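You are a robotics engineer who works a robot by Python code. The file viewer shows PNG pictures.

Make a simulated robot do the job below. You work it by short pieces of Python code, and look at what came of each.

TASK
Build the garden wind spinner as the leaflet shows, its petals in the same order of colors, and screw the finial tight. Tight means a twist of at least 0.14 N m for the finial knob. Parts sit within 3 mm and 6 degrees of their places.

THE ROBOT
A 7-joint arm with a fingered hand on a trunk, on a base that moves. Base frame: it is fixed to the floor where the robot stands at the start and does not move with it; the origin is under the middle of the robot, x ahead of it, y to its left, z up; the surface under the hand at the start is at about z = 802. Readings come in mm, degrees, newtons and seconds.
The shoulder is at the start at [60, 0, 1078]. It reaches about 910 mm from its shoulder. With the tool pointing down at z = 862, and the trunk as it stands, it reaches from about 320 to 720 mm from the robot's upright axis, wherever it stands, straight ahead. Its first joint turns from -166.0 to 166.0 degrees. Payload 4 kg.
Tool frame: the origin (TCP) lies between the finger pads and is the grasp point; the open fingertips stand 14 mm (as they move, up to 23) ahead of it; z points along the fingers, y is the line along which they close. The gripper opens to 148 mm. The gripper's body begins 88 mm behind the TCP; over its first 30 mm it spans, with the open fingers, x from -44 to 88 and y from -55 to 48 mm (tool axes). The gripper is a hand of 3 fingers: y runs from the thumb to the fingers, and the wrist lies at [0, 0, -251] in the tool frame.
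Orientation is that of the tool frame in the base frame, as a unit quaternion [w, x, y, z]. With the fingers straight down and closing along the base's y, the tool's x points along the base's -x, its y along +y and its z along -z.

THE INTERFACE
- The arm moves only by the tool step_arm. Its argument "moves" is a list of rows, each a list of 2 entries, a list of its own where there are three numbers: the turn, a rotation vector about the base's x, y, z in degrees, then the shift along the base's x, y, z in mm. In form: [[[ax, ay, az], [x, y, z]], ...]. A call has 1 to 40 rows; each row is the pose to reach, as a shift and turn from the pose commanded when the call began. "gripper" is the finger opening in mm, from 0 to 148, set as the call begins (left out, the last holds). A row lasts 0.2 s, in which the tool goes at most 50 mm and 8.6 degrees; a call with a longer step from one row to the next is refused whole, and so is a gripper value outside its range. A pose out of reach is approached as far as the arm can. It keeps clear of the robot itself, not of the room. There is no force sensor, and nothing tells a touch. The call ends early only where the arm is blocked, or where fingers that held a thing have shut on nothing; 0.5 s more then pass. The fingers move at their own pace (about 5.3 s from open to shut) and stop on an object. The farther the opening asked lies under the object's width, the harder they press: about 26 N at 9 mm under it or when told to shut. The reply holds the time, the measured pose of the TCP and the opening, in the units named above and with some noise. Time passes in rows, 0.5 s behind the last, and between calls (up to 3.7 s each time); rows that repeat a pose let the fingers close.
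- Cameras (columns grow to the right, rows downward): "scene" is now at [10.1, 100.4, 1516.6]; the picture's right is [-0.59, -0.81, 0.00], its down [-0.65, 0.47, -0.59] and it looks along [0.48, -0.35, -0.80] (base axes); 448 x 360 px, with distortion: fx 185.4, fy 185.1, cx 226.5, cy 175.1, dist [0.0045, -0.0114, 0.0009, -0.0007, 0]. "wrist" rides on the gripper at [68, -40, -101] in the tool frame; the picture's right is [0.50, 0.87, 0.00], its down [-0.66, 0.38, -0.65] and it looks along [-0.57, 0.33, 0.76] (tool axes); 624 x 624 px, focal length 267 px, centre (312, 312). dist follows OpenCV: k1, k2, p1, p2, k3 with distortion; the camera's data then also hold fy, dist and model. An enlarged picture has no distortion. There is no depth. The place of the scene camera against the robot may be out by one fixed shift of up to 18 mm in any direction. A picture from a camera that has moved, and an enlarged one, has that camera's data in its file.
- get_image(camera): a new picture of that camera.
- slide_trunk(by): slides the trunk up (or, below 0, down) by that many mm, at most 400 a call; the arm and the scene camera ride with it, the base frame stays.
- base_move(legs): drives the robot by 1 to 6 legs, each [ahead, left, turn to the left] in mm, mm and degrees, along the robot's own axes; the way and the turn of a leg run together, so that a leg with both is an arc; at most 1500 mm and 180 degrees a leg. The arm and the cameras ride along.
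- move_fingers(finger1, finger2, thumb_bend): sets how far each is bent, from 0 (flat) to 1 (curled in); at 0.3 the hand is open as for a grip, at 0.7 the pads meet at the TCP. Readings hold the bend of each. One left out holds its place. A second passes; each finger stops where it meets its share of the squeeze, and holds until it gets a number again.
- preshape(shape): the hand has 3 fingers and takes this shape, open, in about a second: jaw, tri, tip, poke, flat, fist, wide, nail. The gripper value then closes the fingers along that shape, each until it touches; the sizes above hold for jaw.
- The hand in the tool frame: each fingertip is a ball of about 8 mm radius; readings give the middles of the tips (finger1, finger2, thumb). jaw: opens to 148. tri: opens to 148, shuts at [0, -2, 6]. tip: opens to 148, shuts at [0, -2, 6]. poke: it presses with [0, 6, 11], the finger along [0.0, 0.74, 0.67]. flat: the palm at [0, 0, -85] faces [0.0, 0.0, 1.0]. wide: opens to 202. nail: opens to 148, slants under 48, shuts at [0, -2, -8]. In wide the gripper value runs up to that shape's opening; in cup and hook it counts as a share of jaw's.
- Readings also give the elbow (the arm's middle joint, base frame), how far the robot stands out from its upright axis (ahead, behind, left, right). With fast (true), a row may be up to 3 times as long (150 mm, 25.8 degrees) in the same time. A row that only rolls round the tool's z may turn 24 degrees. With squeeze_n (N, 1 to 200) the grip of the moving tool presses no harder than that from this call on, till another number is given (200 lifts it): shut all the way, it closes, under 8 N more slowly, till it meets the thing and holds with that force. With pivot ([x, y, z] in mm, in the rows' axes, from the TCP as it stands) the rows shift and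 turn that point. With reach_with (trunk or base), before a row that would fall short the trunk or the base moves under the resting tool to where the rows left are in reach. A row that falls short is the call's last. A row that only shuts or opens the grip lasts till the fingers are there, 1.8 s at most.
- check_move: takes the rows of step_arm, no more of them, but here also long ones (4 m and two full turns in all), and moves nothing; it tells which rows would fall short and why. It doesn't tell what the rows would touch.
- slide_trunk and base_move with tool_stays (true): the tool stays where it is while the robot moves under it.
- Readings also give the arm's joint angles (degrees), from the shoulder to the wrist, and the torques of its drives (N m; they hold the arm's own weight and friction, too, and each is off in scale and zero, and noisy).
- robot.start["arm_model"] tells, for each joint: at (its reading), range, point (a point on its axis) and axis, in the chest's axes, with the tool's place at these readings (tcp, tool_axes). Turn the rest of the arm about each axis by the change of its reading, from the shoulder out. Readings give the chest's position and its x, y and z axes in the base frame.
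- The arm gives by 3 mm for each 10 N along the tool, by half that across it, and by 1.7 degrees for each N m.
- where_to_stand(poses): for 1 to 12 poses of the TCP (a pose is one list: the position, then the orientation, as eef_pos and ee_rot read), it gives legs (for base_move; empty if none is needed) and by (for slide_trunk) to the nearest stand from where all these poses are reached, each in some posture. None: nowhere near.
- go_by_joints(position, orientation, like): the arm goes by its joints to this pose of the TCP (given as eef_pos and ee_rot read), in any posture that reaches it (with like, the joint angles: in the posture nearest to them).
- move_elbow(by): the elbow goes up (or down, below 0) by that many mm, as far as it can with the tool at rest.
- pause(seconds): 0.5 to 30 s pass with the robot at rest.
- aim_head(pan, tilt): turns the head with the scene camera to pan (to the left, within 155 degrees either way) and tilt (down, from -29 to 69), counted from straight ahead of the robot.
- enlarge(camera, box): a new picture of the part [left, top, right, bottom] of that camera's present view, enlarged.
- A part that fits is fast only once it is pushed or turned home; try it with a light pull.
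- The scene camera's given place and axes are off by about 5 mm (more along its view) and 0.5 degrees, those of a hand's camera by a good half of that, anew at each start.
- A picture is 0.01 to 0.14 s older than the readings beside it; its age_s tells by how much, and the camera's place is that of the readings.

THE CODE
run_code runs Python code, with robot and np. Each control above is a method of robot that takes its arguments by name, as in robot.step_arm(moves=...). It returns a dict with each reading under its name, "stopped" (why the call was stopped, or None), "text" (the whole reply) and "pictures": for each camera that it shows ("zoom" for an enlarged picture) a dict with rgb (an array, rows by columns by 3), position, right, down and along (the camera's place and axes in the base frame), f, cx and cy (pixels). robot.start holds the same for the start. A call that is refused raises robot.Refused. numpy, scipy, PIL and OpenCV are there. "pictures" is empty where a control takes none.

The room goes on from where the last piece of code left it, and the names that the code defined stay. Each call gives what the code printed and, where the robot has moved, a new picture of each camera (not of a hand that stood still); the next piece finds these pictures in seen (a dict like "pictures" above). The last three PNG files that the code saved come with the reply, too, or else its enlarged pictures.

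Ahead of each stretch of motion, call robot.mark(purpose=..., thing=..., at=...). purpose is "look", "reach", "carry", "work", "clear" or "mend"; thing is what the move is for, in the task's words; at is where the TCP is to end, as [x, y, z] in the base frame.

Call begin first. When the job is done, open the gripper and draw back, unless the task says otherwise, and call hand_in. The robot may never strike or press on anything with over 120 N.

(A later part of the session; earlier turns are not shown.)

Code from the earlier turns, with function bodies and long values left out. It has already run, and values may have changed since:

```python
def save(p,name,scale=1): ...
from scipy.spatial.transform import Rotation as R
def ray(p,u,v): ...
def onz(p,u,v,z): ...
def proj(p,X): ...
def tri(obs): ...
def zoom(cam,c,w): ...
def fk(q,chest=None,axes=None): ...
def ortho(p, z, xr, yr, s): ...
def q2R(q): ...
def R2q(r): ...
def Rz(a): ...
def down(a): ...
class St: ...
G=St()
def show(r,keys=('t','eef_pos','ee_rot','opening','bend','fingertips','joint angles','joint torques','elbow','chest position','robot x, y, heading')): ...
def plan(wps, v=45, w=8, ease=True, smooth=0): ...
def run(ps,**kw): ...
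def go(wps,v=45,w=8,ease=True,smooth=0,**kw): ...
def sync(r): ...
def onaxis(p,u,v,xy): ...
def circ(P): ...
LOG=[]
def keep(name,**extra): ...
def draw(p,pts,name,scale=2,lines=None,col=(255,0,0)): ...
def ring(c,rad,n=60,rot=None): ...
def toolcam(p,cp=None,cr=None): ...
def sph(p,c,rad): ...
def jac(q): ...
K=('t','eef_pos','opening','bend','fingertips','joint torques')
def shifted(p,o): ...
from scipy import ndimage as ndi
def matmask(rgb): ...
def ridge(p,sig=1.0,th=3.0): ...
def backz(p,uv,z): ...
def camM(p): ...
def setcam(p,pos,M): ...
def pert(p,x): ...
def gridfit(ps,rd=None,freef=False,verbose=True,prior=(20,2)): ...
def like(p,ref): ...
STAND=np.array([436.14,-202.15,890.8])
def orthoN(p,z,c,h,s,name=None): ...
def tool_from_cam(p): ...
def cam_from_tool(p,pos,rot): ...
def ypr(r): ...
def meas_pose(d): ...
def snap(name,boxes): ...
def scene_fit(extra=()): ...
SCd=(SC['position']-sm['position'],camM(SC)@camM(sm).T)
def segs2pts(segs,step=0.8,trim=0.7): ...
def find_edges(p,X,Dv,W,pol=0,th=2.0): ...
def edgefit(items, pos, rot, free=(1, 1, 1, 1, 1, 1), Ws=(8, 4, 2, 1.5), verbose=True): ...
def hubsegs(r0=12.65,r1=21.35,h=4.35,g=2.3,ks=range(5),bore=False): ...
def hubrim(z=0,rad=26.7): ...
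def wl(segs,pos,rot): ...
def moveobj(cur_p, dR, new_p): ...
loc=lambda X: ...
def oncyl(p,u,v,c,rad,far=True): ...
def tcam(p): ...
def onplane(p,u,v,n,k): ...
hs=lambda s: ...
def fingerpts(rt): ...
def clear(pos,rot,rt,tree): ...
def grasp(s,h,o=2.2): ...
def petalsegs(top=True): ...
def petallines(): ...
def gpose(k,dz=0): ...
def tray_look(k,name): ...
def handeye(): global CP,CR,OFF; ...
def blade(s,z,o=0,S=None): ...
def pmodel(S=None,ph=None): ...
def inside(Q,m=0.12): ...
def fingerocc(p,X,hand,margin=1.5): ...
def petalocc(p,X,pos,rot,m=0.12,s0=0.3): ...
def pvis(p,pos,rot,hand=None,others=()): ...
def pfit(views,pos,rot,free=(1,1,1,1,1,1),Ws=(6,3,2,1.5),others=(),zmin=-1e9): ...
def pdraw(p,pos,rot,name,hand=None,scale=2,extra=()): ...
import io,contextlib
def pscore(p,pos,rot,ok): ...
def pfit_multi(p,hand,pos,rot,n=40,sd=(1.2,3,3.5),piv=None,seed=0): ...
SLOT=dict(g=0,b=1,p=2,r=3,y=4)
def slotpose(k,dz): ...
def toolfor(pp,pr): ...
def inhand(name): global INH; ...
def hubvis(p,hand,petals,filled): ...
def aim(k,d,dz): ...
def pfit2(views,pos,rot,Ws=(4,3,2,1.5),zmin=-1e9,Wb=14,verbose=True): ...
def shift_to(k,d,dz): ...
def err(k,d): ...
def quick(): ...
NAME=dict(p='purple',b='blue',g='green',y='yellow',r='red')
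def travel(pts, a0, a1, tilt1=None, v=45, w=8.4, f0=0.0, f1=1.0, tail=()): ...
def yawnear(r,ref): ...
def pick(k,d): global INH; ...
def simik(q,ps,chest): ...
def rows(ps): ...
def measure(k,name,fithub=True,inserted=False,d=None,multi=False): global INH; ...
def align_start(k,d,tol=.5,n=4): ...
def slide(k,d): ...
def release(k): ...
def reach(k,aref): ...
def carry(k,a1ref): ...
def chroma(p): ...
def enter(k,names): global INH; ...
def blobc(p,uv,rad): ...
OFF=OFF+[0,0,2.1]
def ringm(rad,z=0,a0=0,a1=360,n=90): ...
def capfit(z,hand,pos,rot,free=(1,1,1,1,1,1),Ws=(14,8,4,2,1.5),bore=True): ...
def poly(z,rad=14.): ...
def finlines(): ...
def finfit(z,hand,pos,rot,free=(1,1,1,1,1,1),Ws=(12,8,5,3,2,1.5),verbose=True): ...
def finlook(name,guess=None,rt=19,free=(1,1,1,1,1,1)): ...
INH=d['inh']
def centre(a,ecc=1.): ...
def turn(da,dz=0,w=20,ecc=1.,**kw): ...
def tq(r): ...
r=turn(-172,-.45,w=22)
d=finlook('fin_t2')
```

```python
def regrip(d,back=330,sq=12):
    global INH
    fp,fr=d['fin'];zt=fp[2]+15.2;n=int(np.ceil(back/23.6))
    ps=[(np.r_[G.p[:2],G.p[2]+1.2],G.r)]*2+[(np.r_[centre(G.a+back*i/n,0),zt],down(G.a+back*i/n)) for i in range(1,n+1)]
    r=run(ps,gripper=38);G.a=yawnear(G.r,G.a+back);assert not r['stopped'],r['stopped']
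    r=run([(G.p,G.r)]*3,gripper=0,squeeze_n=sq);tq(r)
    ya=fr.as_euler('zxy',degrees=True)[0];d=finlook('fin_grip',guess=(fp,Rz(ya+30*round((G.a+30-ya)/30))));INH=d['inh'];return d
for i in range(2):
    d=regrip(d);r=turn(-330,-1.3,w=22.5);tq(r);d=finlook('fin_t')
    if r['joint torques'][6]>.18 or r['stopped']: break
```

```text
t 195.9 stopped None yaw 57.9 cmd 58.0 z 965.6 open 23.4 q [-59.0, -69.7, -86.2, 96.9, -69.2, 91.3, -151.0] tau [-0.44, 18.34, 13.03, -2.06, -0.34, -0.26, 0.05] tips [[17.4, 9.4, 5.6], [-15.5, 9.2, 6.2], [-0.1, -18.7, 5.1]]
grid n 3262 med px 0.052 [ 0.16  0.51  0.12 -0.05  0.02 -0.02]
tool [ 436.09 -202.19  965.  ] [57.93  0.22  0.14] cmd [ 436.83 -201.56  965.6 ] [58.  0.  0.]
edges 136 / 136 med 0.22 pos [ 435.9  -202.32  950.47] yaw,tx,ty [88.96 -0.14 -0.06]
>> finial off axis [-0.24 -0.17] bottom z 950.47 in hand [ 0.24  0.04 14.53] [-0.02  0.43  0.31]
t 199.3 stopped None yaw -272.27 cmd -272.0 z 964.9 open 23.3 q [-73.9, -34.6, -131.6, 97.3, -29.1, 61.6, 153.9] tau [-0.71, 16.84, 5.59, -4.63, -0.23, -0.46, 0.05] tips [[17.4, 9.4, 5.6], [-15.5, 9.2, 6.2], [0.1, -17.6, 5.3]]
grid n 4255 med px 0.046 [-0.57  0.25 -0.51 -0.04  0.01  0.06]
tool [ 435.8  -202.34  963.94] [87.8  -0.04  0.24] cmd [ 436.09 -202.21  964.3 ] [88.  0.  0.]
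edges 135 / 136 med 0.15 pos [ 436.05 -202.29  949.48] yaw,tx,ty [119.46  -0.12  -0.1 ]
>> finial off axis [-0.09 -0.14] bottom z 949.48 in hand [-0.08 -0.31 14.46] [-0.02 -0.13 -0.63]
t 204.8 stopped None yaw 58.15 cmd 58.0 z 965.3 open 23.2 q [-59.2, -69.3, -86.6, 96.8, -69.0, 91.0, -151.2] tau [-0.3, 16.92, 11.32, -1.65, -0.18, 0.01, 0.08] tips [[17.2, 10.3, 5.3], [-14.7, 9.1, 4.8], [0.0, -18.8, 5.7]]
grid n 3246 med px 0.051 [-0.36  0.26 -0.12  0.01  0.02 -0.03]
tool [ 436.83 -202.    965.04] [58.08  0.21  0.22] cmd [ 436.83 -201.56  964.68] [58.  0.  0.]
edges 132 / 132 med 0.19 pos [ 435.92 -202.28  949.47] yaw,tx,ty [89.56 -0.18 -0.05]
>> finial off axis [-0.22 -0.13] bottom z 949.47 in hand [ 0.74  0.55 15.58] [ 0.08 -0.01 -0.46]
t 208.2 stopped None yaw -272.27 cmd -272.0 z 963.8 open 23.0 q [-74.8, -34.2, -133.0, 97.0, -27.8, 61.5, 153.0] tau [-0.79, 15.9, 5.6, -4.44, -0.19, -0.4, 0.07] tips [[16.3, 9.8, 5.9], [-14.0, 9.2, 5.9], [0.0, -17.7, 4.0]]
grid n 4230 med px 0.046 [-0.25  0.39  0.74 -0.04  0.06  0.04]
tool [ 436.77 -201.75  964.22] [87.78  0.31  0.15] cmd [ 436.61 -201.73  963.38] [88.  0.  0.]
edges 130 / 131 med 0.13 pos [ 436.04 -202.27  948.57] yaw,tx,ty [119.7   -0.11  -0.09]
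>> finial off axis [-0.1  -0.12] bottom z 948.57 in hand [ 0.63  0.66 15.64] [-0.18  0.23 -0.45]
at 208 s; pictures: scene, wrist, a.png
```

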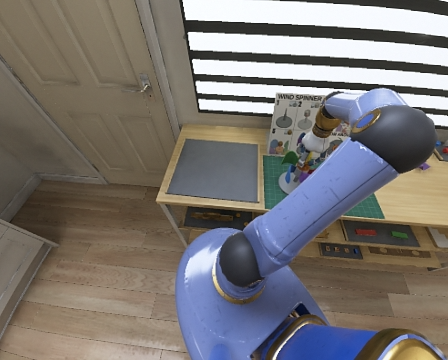

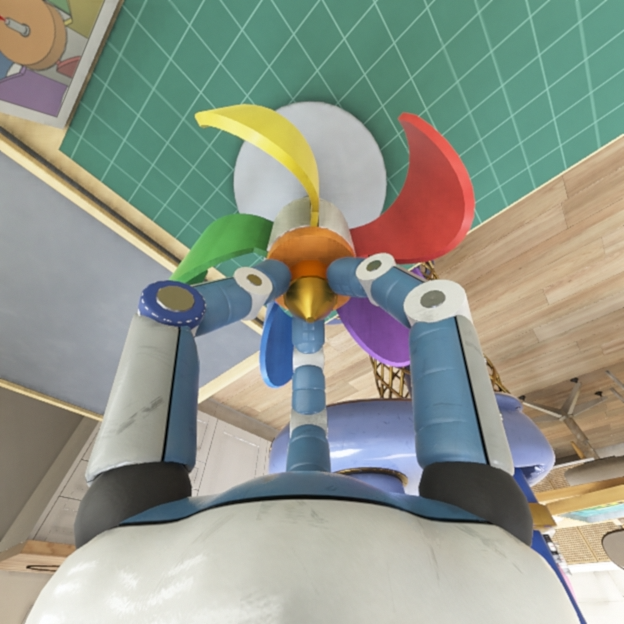

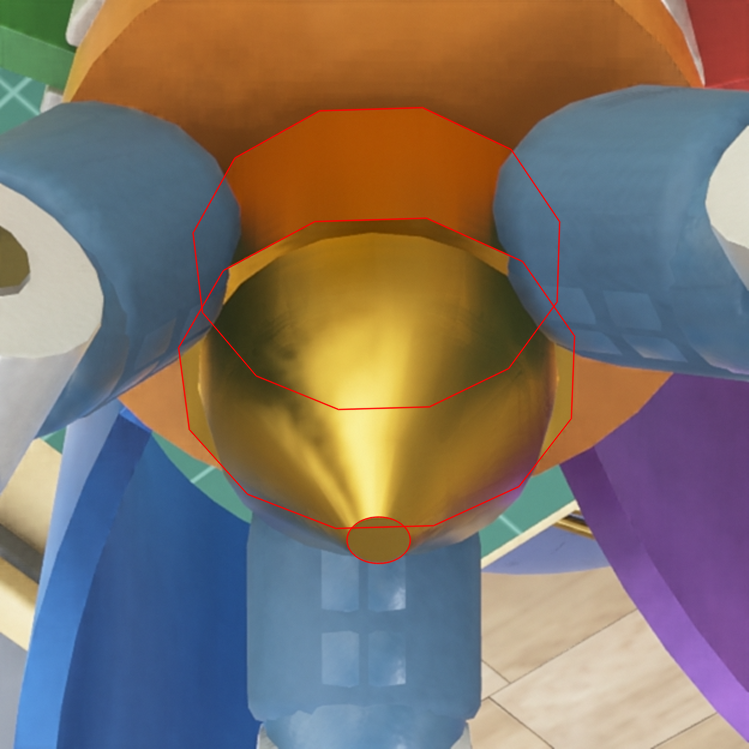

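```python
STAND[:2]=[436.0,-202.25]
d=regrip(d);r=turn(-330,-1.1,w=22.5);tq(r);d=finlook('fin_t')
def lag(d): return -np.degrees((d['inh'][1]*INH[1].inv()).as_rotvec())[2]
assert r['joint torques'][6]<.16 and d['fin'][0][2]<947.85
d=regrip(d,sq=8)
for i in range(3):
    z0=d['fin'][0][2];r=turn(-110,-.31,w=22.5);tq(r);d=finlook('fin_t')
    if r['joint torques'][6]>.15 or r['stopped'] or abs(lag(d))>3: break
```

```text
t 213.4 stopped None yaw 57.74 cmd 58.0 z 963.4 open 22.9 q [-59.0, -68.7, -87.3, 97.1, -68.5, 90.1, -151.0] tau [-0.38, 17.28, 11.82, -1.97, -0.21, -0.12, 0.05] tips [[15.6, 9.9, 6.5], [-16.2, 8.9, 6.4], [0.2, -18.3, 5.0]]
grid n 3227 med px 0.051 [ 0.24  0.05  0.49  0.02 -0.04 -0.01]
tool [ 436.22 -201.85  963.83] [57.72  0.12  0.18] cmd [ 436.69 -201.66  963.77] [58.  0.  0.]
edges 133 / 133 med 0.17 pos [ 435.91 -202.29  948.58] yaw,tx,ty [89.59 -0.16 -0.06]
>> finial off axis [-0.09 -0.04] bottom z 948.58 in hand [ 0.53 -0.03 15.25] [-0.09 -0.08 -0.39]
t 216.9 stopped None yaw -272.11 cmd -272.0 z 963.1 open 22.0 q [-73.3, -35.1, -130.7, 97.1, -29.6, 61.9, 154.1] tau [0.05, 16.98, 4.19, -4.9, -0.83, -0.65, 0.1] tips [[16.0, 8.5, 6.2], [-16.2, 8.9, 6.4], [0.1, -18.0, 5.8]]
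grid n 4238 med px 0.046 [ 0.35 -0.09 -0.18  0.01 -0.04  0.04]
tool [ 436.14 -201.95  963.06] [87.91  0.29  0.13] cmd [ 435.89 -202.02  962.67] [88.  0.  0.]
edges 133 / 134 med 0.14 pos [ 436.05 -202.29  947.66] yaw,tx,ty [121.78  -0.06  -0.09]
>> finial off axis [ 0.05 -0.04] bottom z 947.66 in hand [ 0.43  0.04 15.41] [-0.12  0.25 -2.  ]
t 222.2 stopped None yaw 58.05 cmd 58.0 z 963.4 open 22.8 q [-59.1, -69.7, -86.6, 96.9, -69.2, 91.0, -151.1] tau [-1.0, 17.04, 11.75, -1.83, -0.05, -0.56, 0.06] tips [[18.0, 10.3, 6.1], [-16.4, 10.5, 6.3], [-0.3, -19.4, 5.9]]
grid n 3245 med px 0.05 [-0.46 -0.11  0.08  0.02  0.03 -0.05]
tool [ 436.24 -202.4   963.36] [57.95  0.26  0.17] cmd [ 436.69 -201.66  962.86] [58.  0.  0.]
edges 134 / 134 med 0.2 pos [ 435.91 -202.33  947.73] yaw,tx,ty [91.19 -0.12 -0.03]
>> finial off axis [-0.09 -0.08] bottom z 947.73 in hand [ 0.15  0.24 15.63] [ 0.02  0.11 -1.37]
t 223.7 stopped None yaw -52.21 cmd -52.0 z 963.9 open 23.1 q [-59.6, -56.8, -98.8, 97.1, -57.5, 78.7, -46.9] tau [-0.72, 16.46, 10.15, -2.86, 0.17, 0.22, 0.13] tips [[17.7, 8.2, 5.6], [-15.3, 10.5, 6.3], [0.0, -18.8, 5.0]]
grid n 5043 med px 0.065 [-0.22 -0.99 -0.25  0.02 -0.08  0.12]
tool [ 436.75 -202.55  963.02] [-52.12   0.02  -0.16] cmd [ 436.16 -202.68  962.55] [-52.   0.   0.]
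edges 132 / 134 med 0.13 pos [ 435.74 -202.08  947.57] yaw,tx,ty [-9.48 -0.    0.03]
>> finial off axis [-0.26  0.17] bottom z 947.57 in hand [ 1.01 -0.54 15.44] [-0.23 -0.07 -9.4 ]
at 224 s; pictures: scene, wrist, a.png
```

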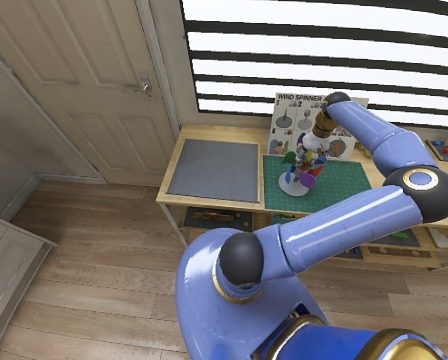

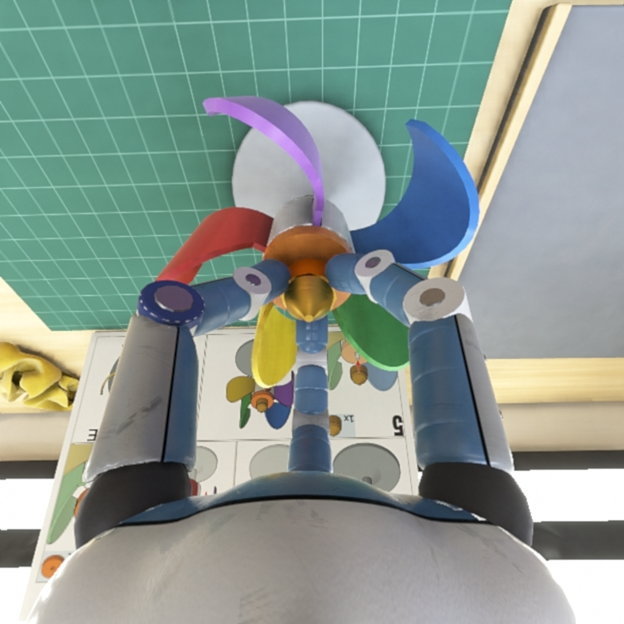

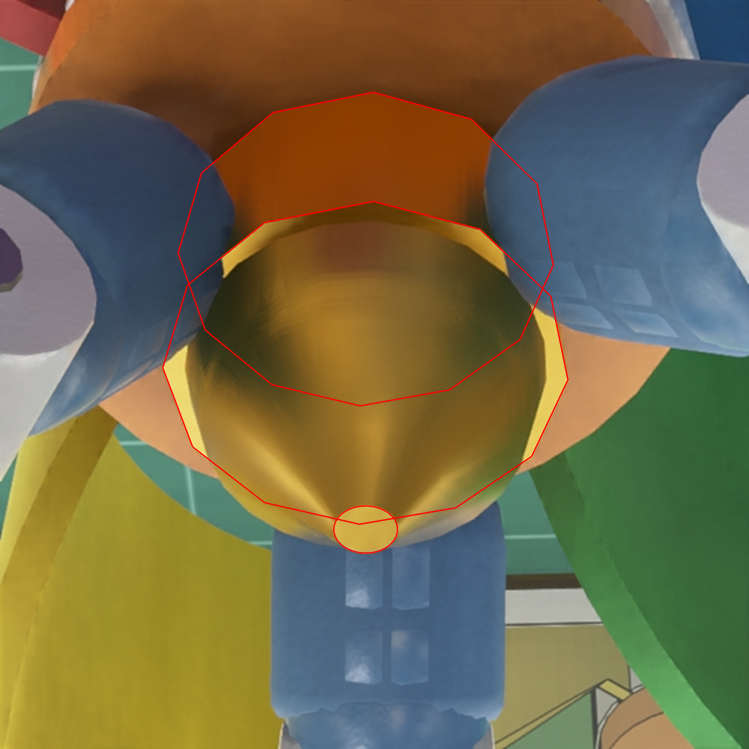

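```python
free=[x['r']['joint torques'][6] for x in LOG if any(s in x['name'] for s in ('above','left','hover','lift','_al','clear'))];T0=np.mean(free);print('zero',T0,np.std(free),len(free))
r=run([(G.p,G.r)]*2,gripper=0,squeeze_n=22);tq(r)
d=finlook('fin_firm',guess=d['fin']);INH=d['inh']
def tight(da,n=1):
    global d
    y0=d['fin'][1].as_euler('zxy',degrees=True)[0]
    r=turn(da,0,w=5);tq(r);ts=[r['joint torques'][6]]
    for i in range(n): G.last=robot.pause(seconds=.5);ts.append(G.last['joint torques'][6])
    e=snap('fin_tight',[((310,297),104)]);z=e['zs'][0];best=None
    for k in np.arange(0,30,5.):
        buf=io.StringIO()
        with contextlib.redirect_stdout(buf): f=finfit(z,e['T']+(19,),d['fin'][0],Rz(y0+3-k),free=(1,1,1,0,0,1),Ws=(6,4,2,1.5))
        s=buf.getvalue().split();sc_=float(s[5])+1-int(s[1])/int(s[3])
        if best is None or sc_<best[0]: best=(sc_,f)
    e['fin']=best[1];d=e;y=d['fin'][1].as_euler('zxy',degrees=True)[0]
    print('>> twist',np.round(np.array(ts)-T0,2),'finial turned',round((y-y0+25)%30-25,1),'pos',d['fin'][0],'fit',round(best[0],2));draw(z,None,'a.png',1.2,wl(finlines(),*d['fin']));return np.mean(ts)-T0
tw=tight(-12,2)
```

```text
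zero 0.058235294117647066 0.03490636676309594 51
t 224.6 stopped None yaw -51.95 cmd -52.0 z 961.7 open 22.9 q [-59.6, -56.9, -98.8, 97.0, -57.5, 78.8, -47.2] tau [-0.75, 16.37, 10.57, -3.25, -0.07, -0.06, 0.14] tips [[17.1, 8.5, 5.7], [-14.0, 9.7, 5.2], [-1.1, -17.8, 5.2]]
grid n 5069 med px 0.06 [-0.19  0.11  0.36 -0.   -0.03  0.03]
tool [ 436.6  -202.45  962.49] [-51.88   0.07  -0.11] cmd [ 436.16 -202.68  962.55] [-52.   0.   0.]
edges 142 / 148 med 0.13 pos [ 435.72 -202.03  947.64] yaw,tx,ty [-10.35   0.01  -0.03]
>> finial off axis [-0.28  0.22] bottom z 947.64 in hand [ 0.88 -0.47 14.85] [-0.29 -0.17 -8.29]
t 225.6 stopped None yaw -63.44 cmd -64.0 z 961.7 open 22.9 q [-60.1, -55.4, -100.6, 96.8, -55.7, 77.5, -36.7] tau [-0.82, 17.04, 9.82, -3.33, -0.03, -0.02, 0.32] tips [[17.2, 8.5, 6.1], [-14.0, 9.7, 5.2], [-1.1, -17.8, 5.2]]
grid n 4564 med px 0.045 [ 0.05  0.44 -0.06  0.01 -0.   -0.08]
tool [ 436.71 -202.58  962.44] [-63.55   0.23  -0.03] cmd [ 437.02 -203.08  962.55] [-64.   0.   0.]
>> twist [0.26 0.26 0.22] finial turned -10.6 pos [ 435.76 -201.99  947.56] fit 0.2
at 227 s; pictures: scene, wrist, a.png
```

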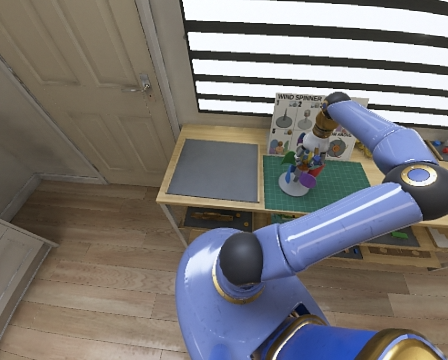

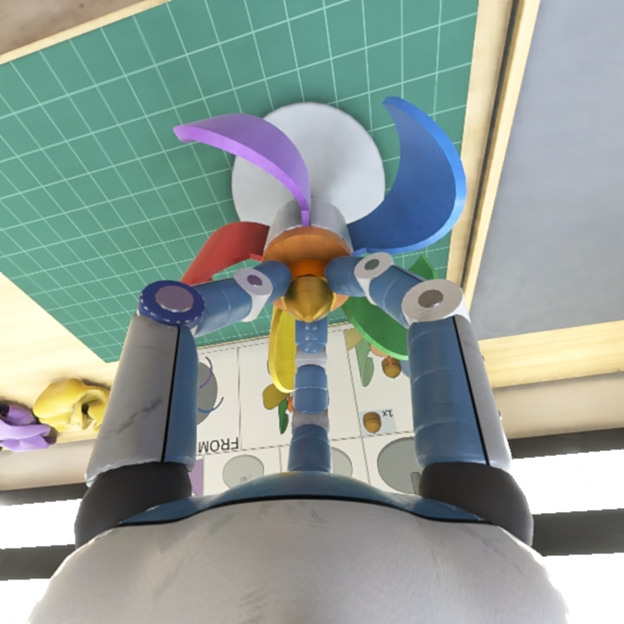

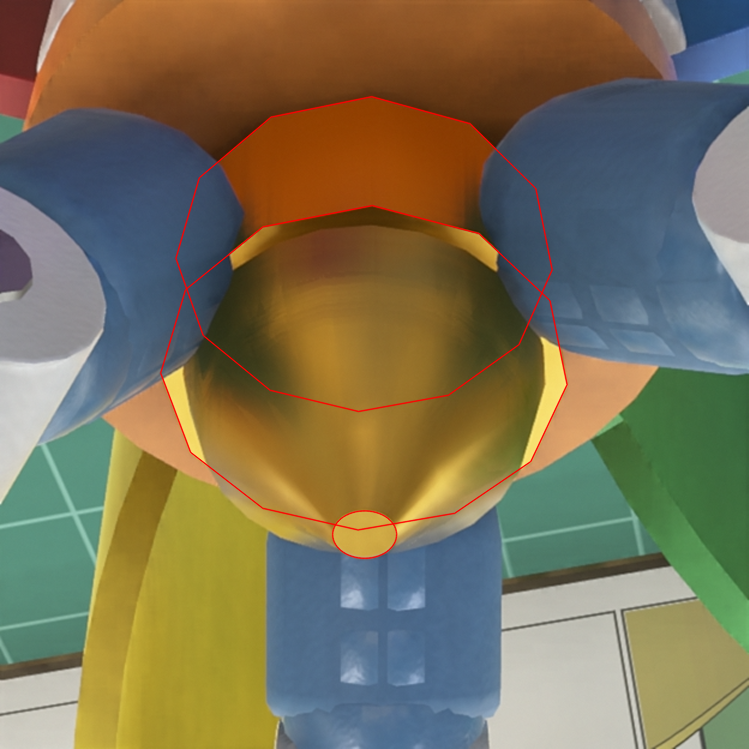

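```python
e=[x for x in LOG if x['name']=='hub_in3'][0];z=e['zs'][0];dv=(z['position']-STAND)*[1,1,0];dv/=np.linalg.norm(dv)
print('8mm top',onaxis(z,612/2,791/2,STAND+4*dv),'thread foot',onaxis(z,612/2,817/2,STAND+3*dv),'tip',onaxis(z,610/2,1009/2,STAND))
e=[x for x in LOG if x['name']=='cap_left'][0];z=e['zs'][0];dv=(z['position']-STAND)*[1,1,0];dv/=np.linalg.norm(dv)
print('8mm top',onaxis(z,451/1.5,512/1.5,STAND+4*dv),'thread foot',onaxis(z,451/1.5,527/1.5,STAND+3*dv))
def footphase(e):
    z=e['cam'];P,D=ringm(69.9,0,n=720);X=P+np.r_[STAND[:2],810];q={k:v for k,v in z.items() if k[0]!='_'};e_,n_,ok=find_edges(q,X,D,3,0,8)
    rr=np.linalg.norm((backz(q,e_,810)-STAND)[:,:2],axis=1);rr=rr-ndi.median_filter(rr,41,mode='wrap');ok&=np.abs(rr)<.5;a=np.radians(np.arange(720)/2)
    c={n:(rr[ok]*np.exp(1j*n*a[ok])).mean() for n in (20,24,28,32,36,40,48)};n=max(c,key=lambda k:abs(c[k]));return n,round(abs(c[n]),3),round(np.degrees(np.angle(c[n]))/n,1)
for e in [x for x in LOG if x['name'].startswith('fin_') and 'cam' in x]: print(e['name'],footphase(e))
save(zoom('scene',(304,165),40),'b.png',2.5)
e=[x for x in LOG if x['name']=='stand_carry'][0];save(zoom('wrist',(220,405),60),'c.png',1.3)
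```

```text
8mm top [ 432.09 -201.38  946.13] thread foot [ 433.08 -201.55  947.25] tip [ 436.02 -202.14  958.99]
8mm top [ 433.4  -199.21  946.13] thread foot [ 434.05 -199.97  947.05]
fin_hover (40, np.float64(0.022), np.float64(1.7))
fin_on (40, np.float64(0.023), np.float64(1.6))
fin_on (40, np.float64(0.027), np.float64(1.5))
fin_on (40, np.float64(0.026), np.float64(1.8))
fin_t1 (40, np.float64(0.024), np.float64(2.0))
fin_t2 (40, np.float64(0.018), np.float64(1.0))
fin_grip (40, np.float64(0.036), np.float64(1.4))
fin_t (20, np.float64(0.025), np.float64(-1.3))
fin_grip (40, np.float64(0.03), np.float64(1.1))
fin_t (32, np.float64(0.022), np.float64(1.1))
fin_grip (40, np.float64(0.031), np.float64(1.3))
fin_t (20, np.float64(0.023), np.float64(0.3))
fin_grip (28, np.float64(0.018), np.float64(-6.4))
fin_t (40, np.float64(0.024), np.float64(1.1))
fin_firm (40, np.float64(0.033), np.float64(0.8))
fin_tight (40, np.float64(0.027), np.float64(1.1))
at 227 s; pictures: b.png, c.png
```

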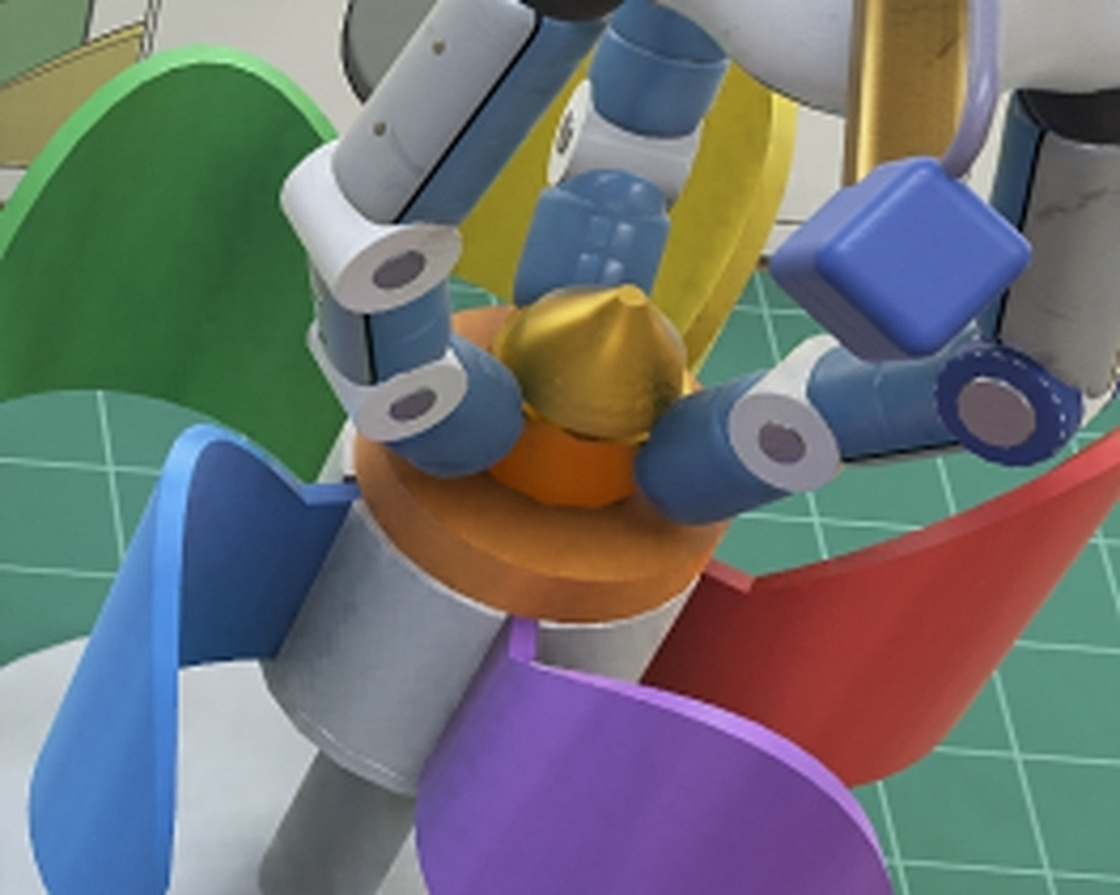

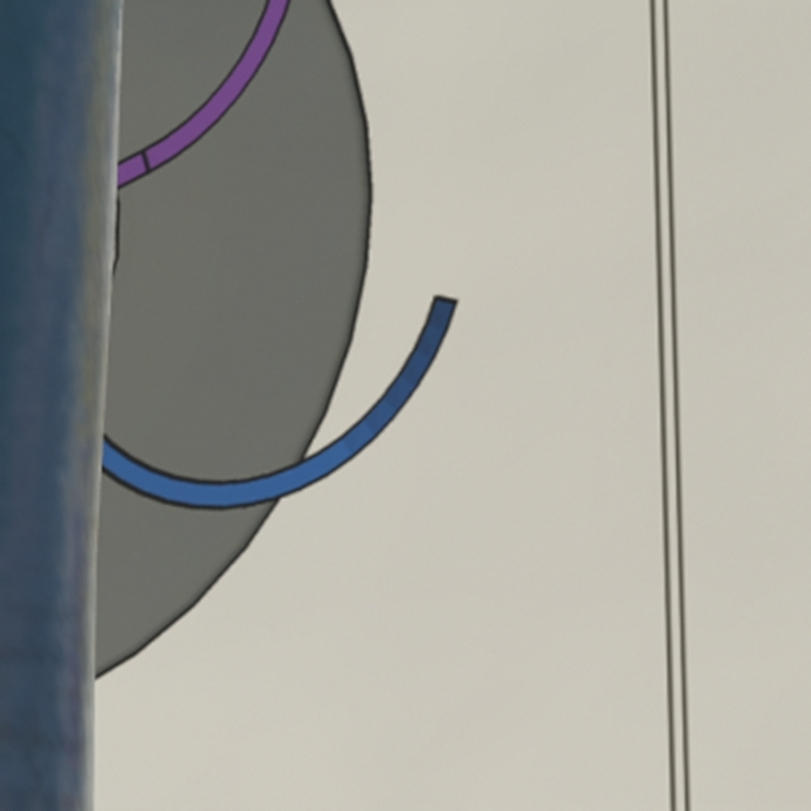

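```python
tw=tight(-6,2)
```

```text
t 227.4 stopped None yaw -69.64 cmd -70.0 z 961.6 open 23.4 q [-60.3, -54.3, -101.7, 97.0, -55.0, 76.6, -31.0] tau [0.18, 17.13, 9.23, -3.86, -0.66, -0.24, 0.37] tips [[16.7, 7.9, 5.1], [-14.0, 9.7, 5.2], [-1.1, -17.8, 5.2]]
grid n 4495 med px 0.044 [ 0.36  0.72  0.17  0.   -0.03  0.  ]
tool [ 436.86 -202.49  962.4 ] [-69.66  -0.12   0.06] cmd [ 436.93 -203.2   962.55] [-70.   0.   0.]
>> twist [0.31 0.31 0.31] finial turned -7.1 pos [ 435.8 -202.   947.5] fit 0.15
at 228 s; pictures: scene, wrist, a.png
```

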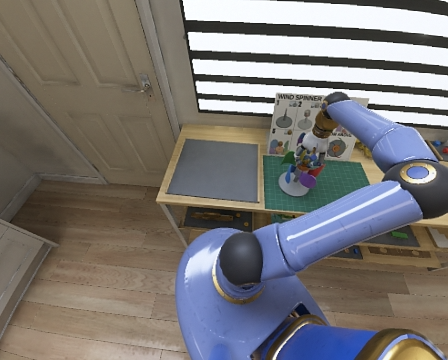

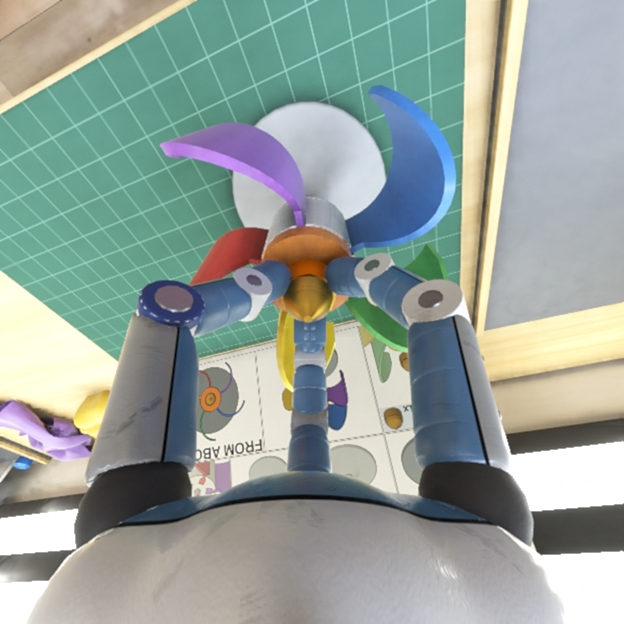

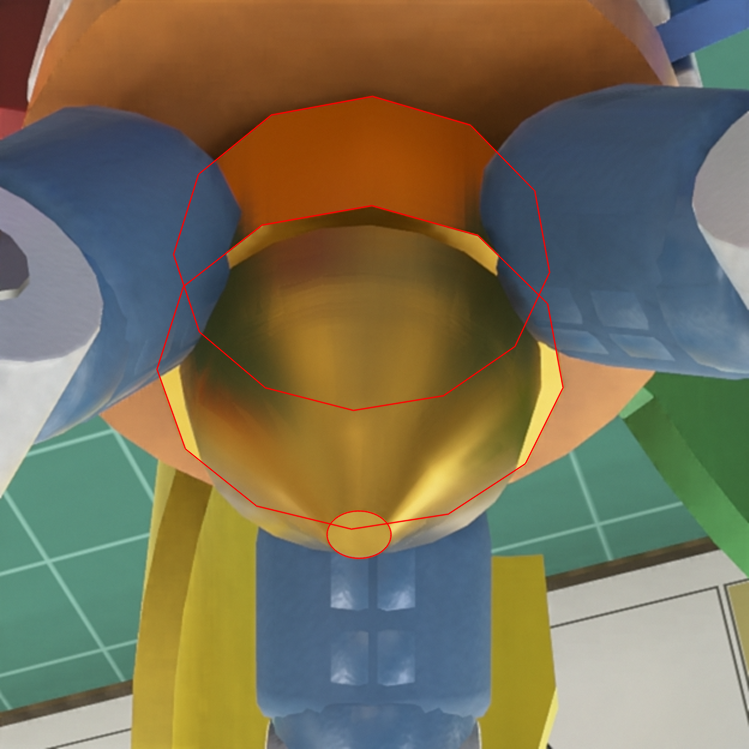

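```python
robot.mark(purpose='clear',thing='finial',at=(G.p+OFF+[0,0,120]).round().tolist());f0=d['fin']
r=run([(G.p,G.r)],gripper=42);tq(r)
r=run([(G.p+[0,0,h],G.r) for h in (10,32,62,92,112,120)],gripper=90);show(r)
d=snap('final',[((310,215),104),((310,195),230)]);hand=d['T']+(52,)
finfit(d['zs'][0],hand,*f0,free=(1,1,1,0,0,1),Ws=(4,2,1.5));print('before release',f0[0],f0[1].as_euler('zxy',degrees=True))
capfit(d['zs'][0],hand,np.r_[STAND[:2],945.8],R.identity(),bore=False,Ws=(8,4,2,1.5))
sm=zoom('scene',(315,190),120);sf=zoom('scene',(301,170),60)
p0=setcam(sm,sm['position']+Rz(20).apply(SCd[0]),Rz(20).as_matrix()@SCd[1]@Rz(-20).as_matrix()@camM(sm));sf=like(sf,pert(p0,gridfit([p0,like(sf,p0)],prior=(10,1))))
for k in 'pbgyr':
    oth=[slotpose(j,-39.8) for j in SLOT if j!=k]
    with contextlib.redirect_stdout(io.StringIO()): a,b=pfit([(d['zs'][1],hand),(sf,None)],*slotpose(k,-39.8),Ws=(8,6,4,3,2,1.5),zmin=934,others=oth)
    sp,sr=slotpose(k,-39.8);print(NAME[k],sr.inv().apply(a+b.apply([0,0,20])-sp)-[0,0,20],np.degrees((sr.inv()*b).as_rotvec()))
save(d['zs'][1],'a.png',1.5);save(sf,'b.png',2.5)
```

```text
t 229.6 stopped None yaw -70.05 cmd -70.0 z 963.6 open 42.8 q [-60.3, -54.1, -101.6, 96.9, -54.9, 76.6, -30.6] tau [-0.76, 15.44, 9.15, -2.52, -0.07, 0.0, 0.04] tips [[25.5, 14.1, 5.1], [-24.1, 15.5, 6.4], [0.3, -27.9, 5.9]]
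stopped: None
t=231.7; eef_pos=[433.7, -199.6, 1082.8]; ee_rot=[-0.001, 0.574, 0.819, -0.002]; opening=89.0; bend=[0.46, 0.46, 0.46]; fingertips=[[45.0, 25.8, 5.6], [-45.9, 26.9, 6.5], [-0.2, -52.9, 6.1]]; joint angles=[-60.4, -46.7, -94.7, 84.6, -46.7, 90.4, -36.6]; joint torques=[-0.51, 14.21, 8.06, -3.03, -0.1, -0.05, 0.09]; elbow=[134.3, -81.6, 1307.9]; chest position=[80.6, 148.0, 1078.0]; robot x, y, heading=[79.5, 149.8, 20.2]
grid n 3905 med px 0.049 [ 0.01  0.46  0.08 -0.02 -0.06 -0.01]
tool [ 436.49 -202.9  1082.61] [-70.05  -0.18   0.06] cmd [ 436.93 -203.2  1082.55] [-70.   0.   0.]
edges 184 / 184 med 0.11 pos [ 435.84 -202.07  947.77] yaw,tx,ty [-27.86   0.     0.  ]
before release [ 435.8 -202.   947.5] [-28.   0.   0.]
edges 130 / 130 med 0.22 pos [ 435.66 -202.58  945.57] yaw,tx,ty [ 0.   -0.08 -0.21]
grid n 5191 med px 0.072 [-3.98 -4.18  1.62  0.04  0.08 -0.  ]
purple [ 0.05  0.18 -0.02] [-1.2   1.16  0.78]
blue [ 0.11 -0.1   0.48] [-1.29  1.22  0.77]
green [ 0.27 -0.18 -0.01] [-1.06  1.11  0.77]
yellow [ 0.47  0.29 -0.1 ] [-1.07  1.4   0.6 ]
red [ 0.17  0.57 -0.25] [-1.26  1.24  0.5 ]
at 232 s; pictures: scene, wrist, a.png, b.png
```

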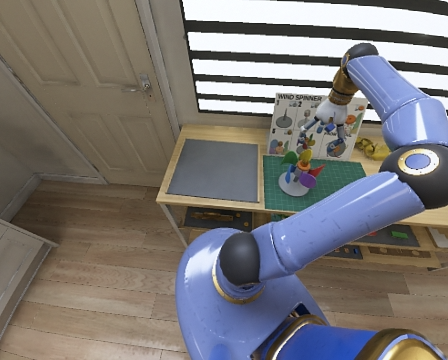

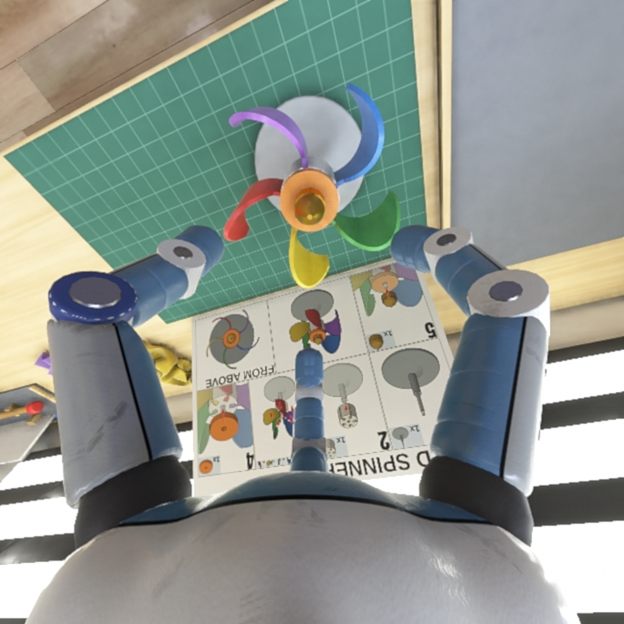

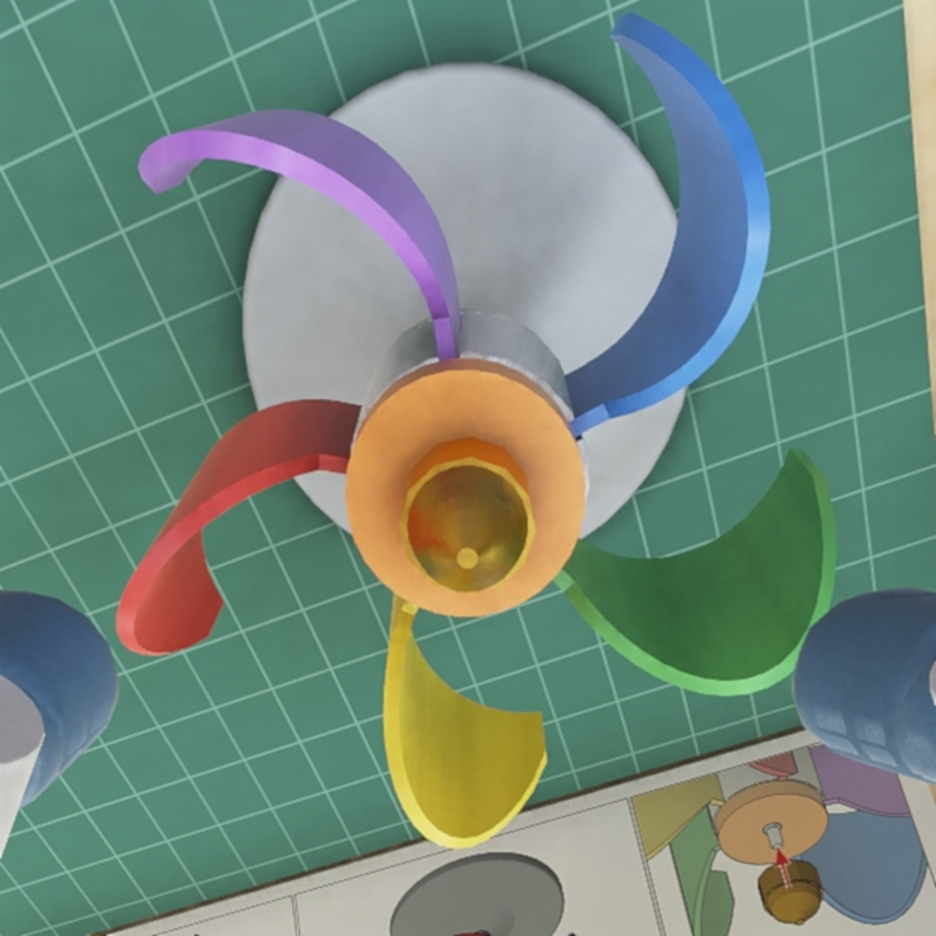

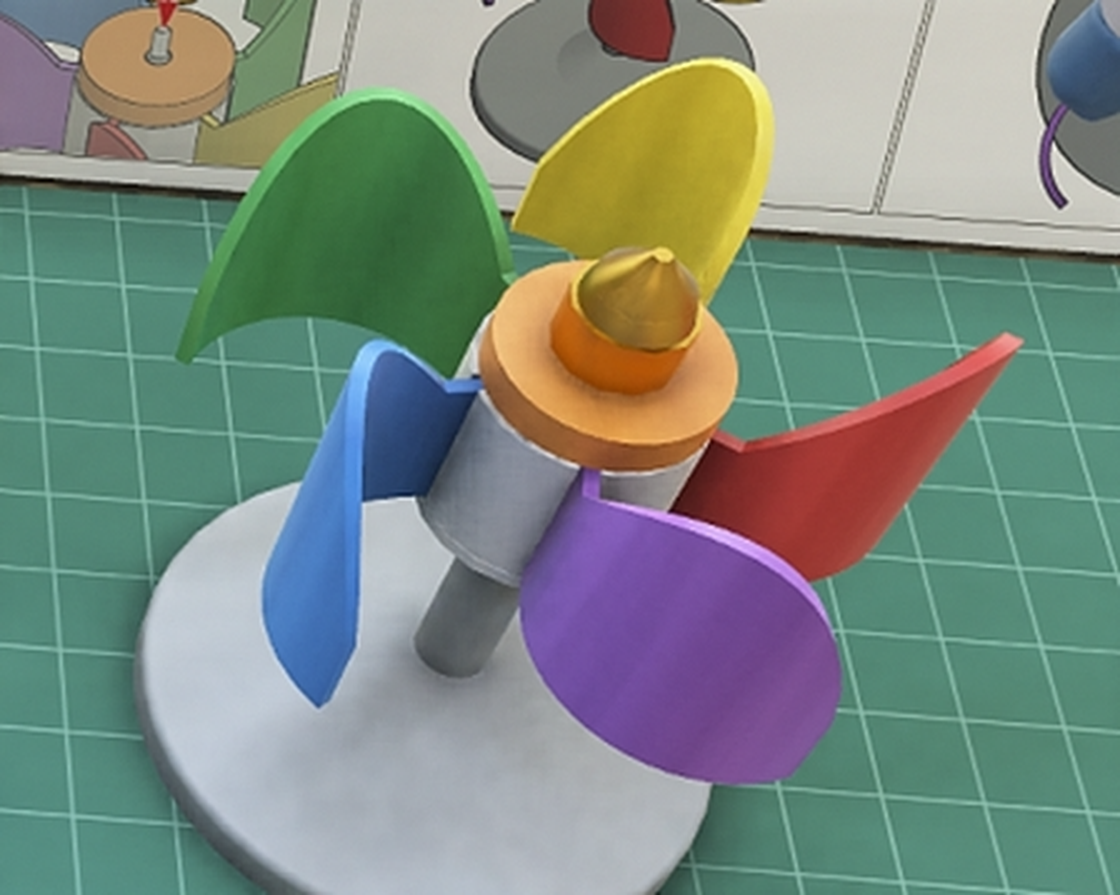

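Request:
hand_in()

```text
Handed in.
```

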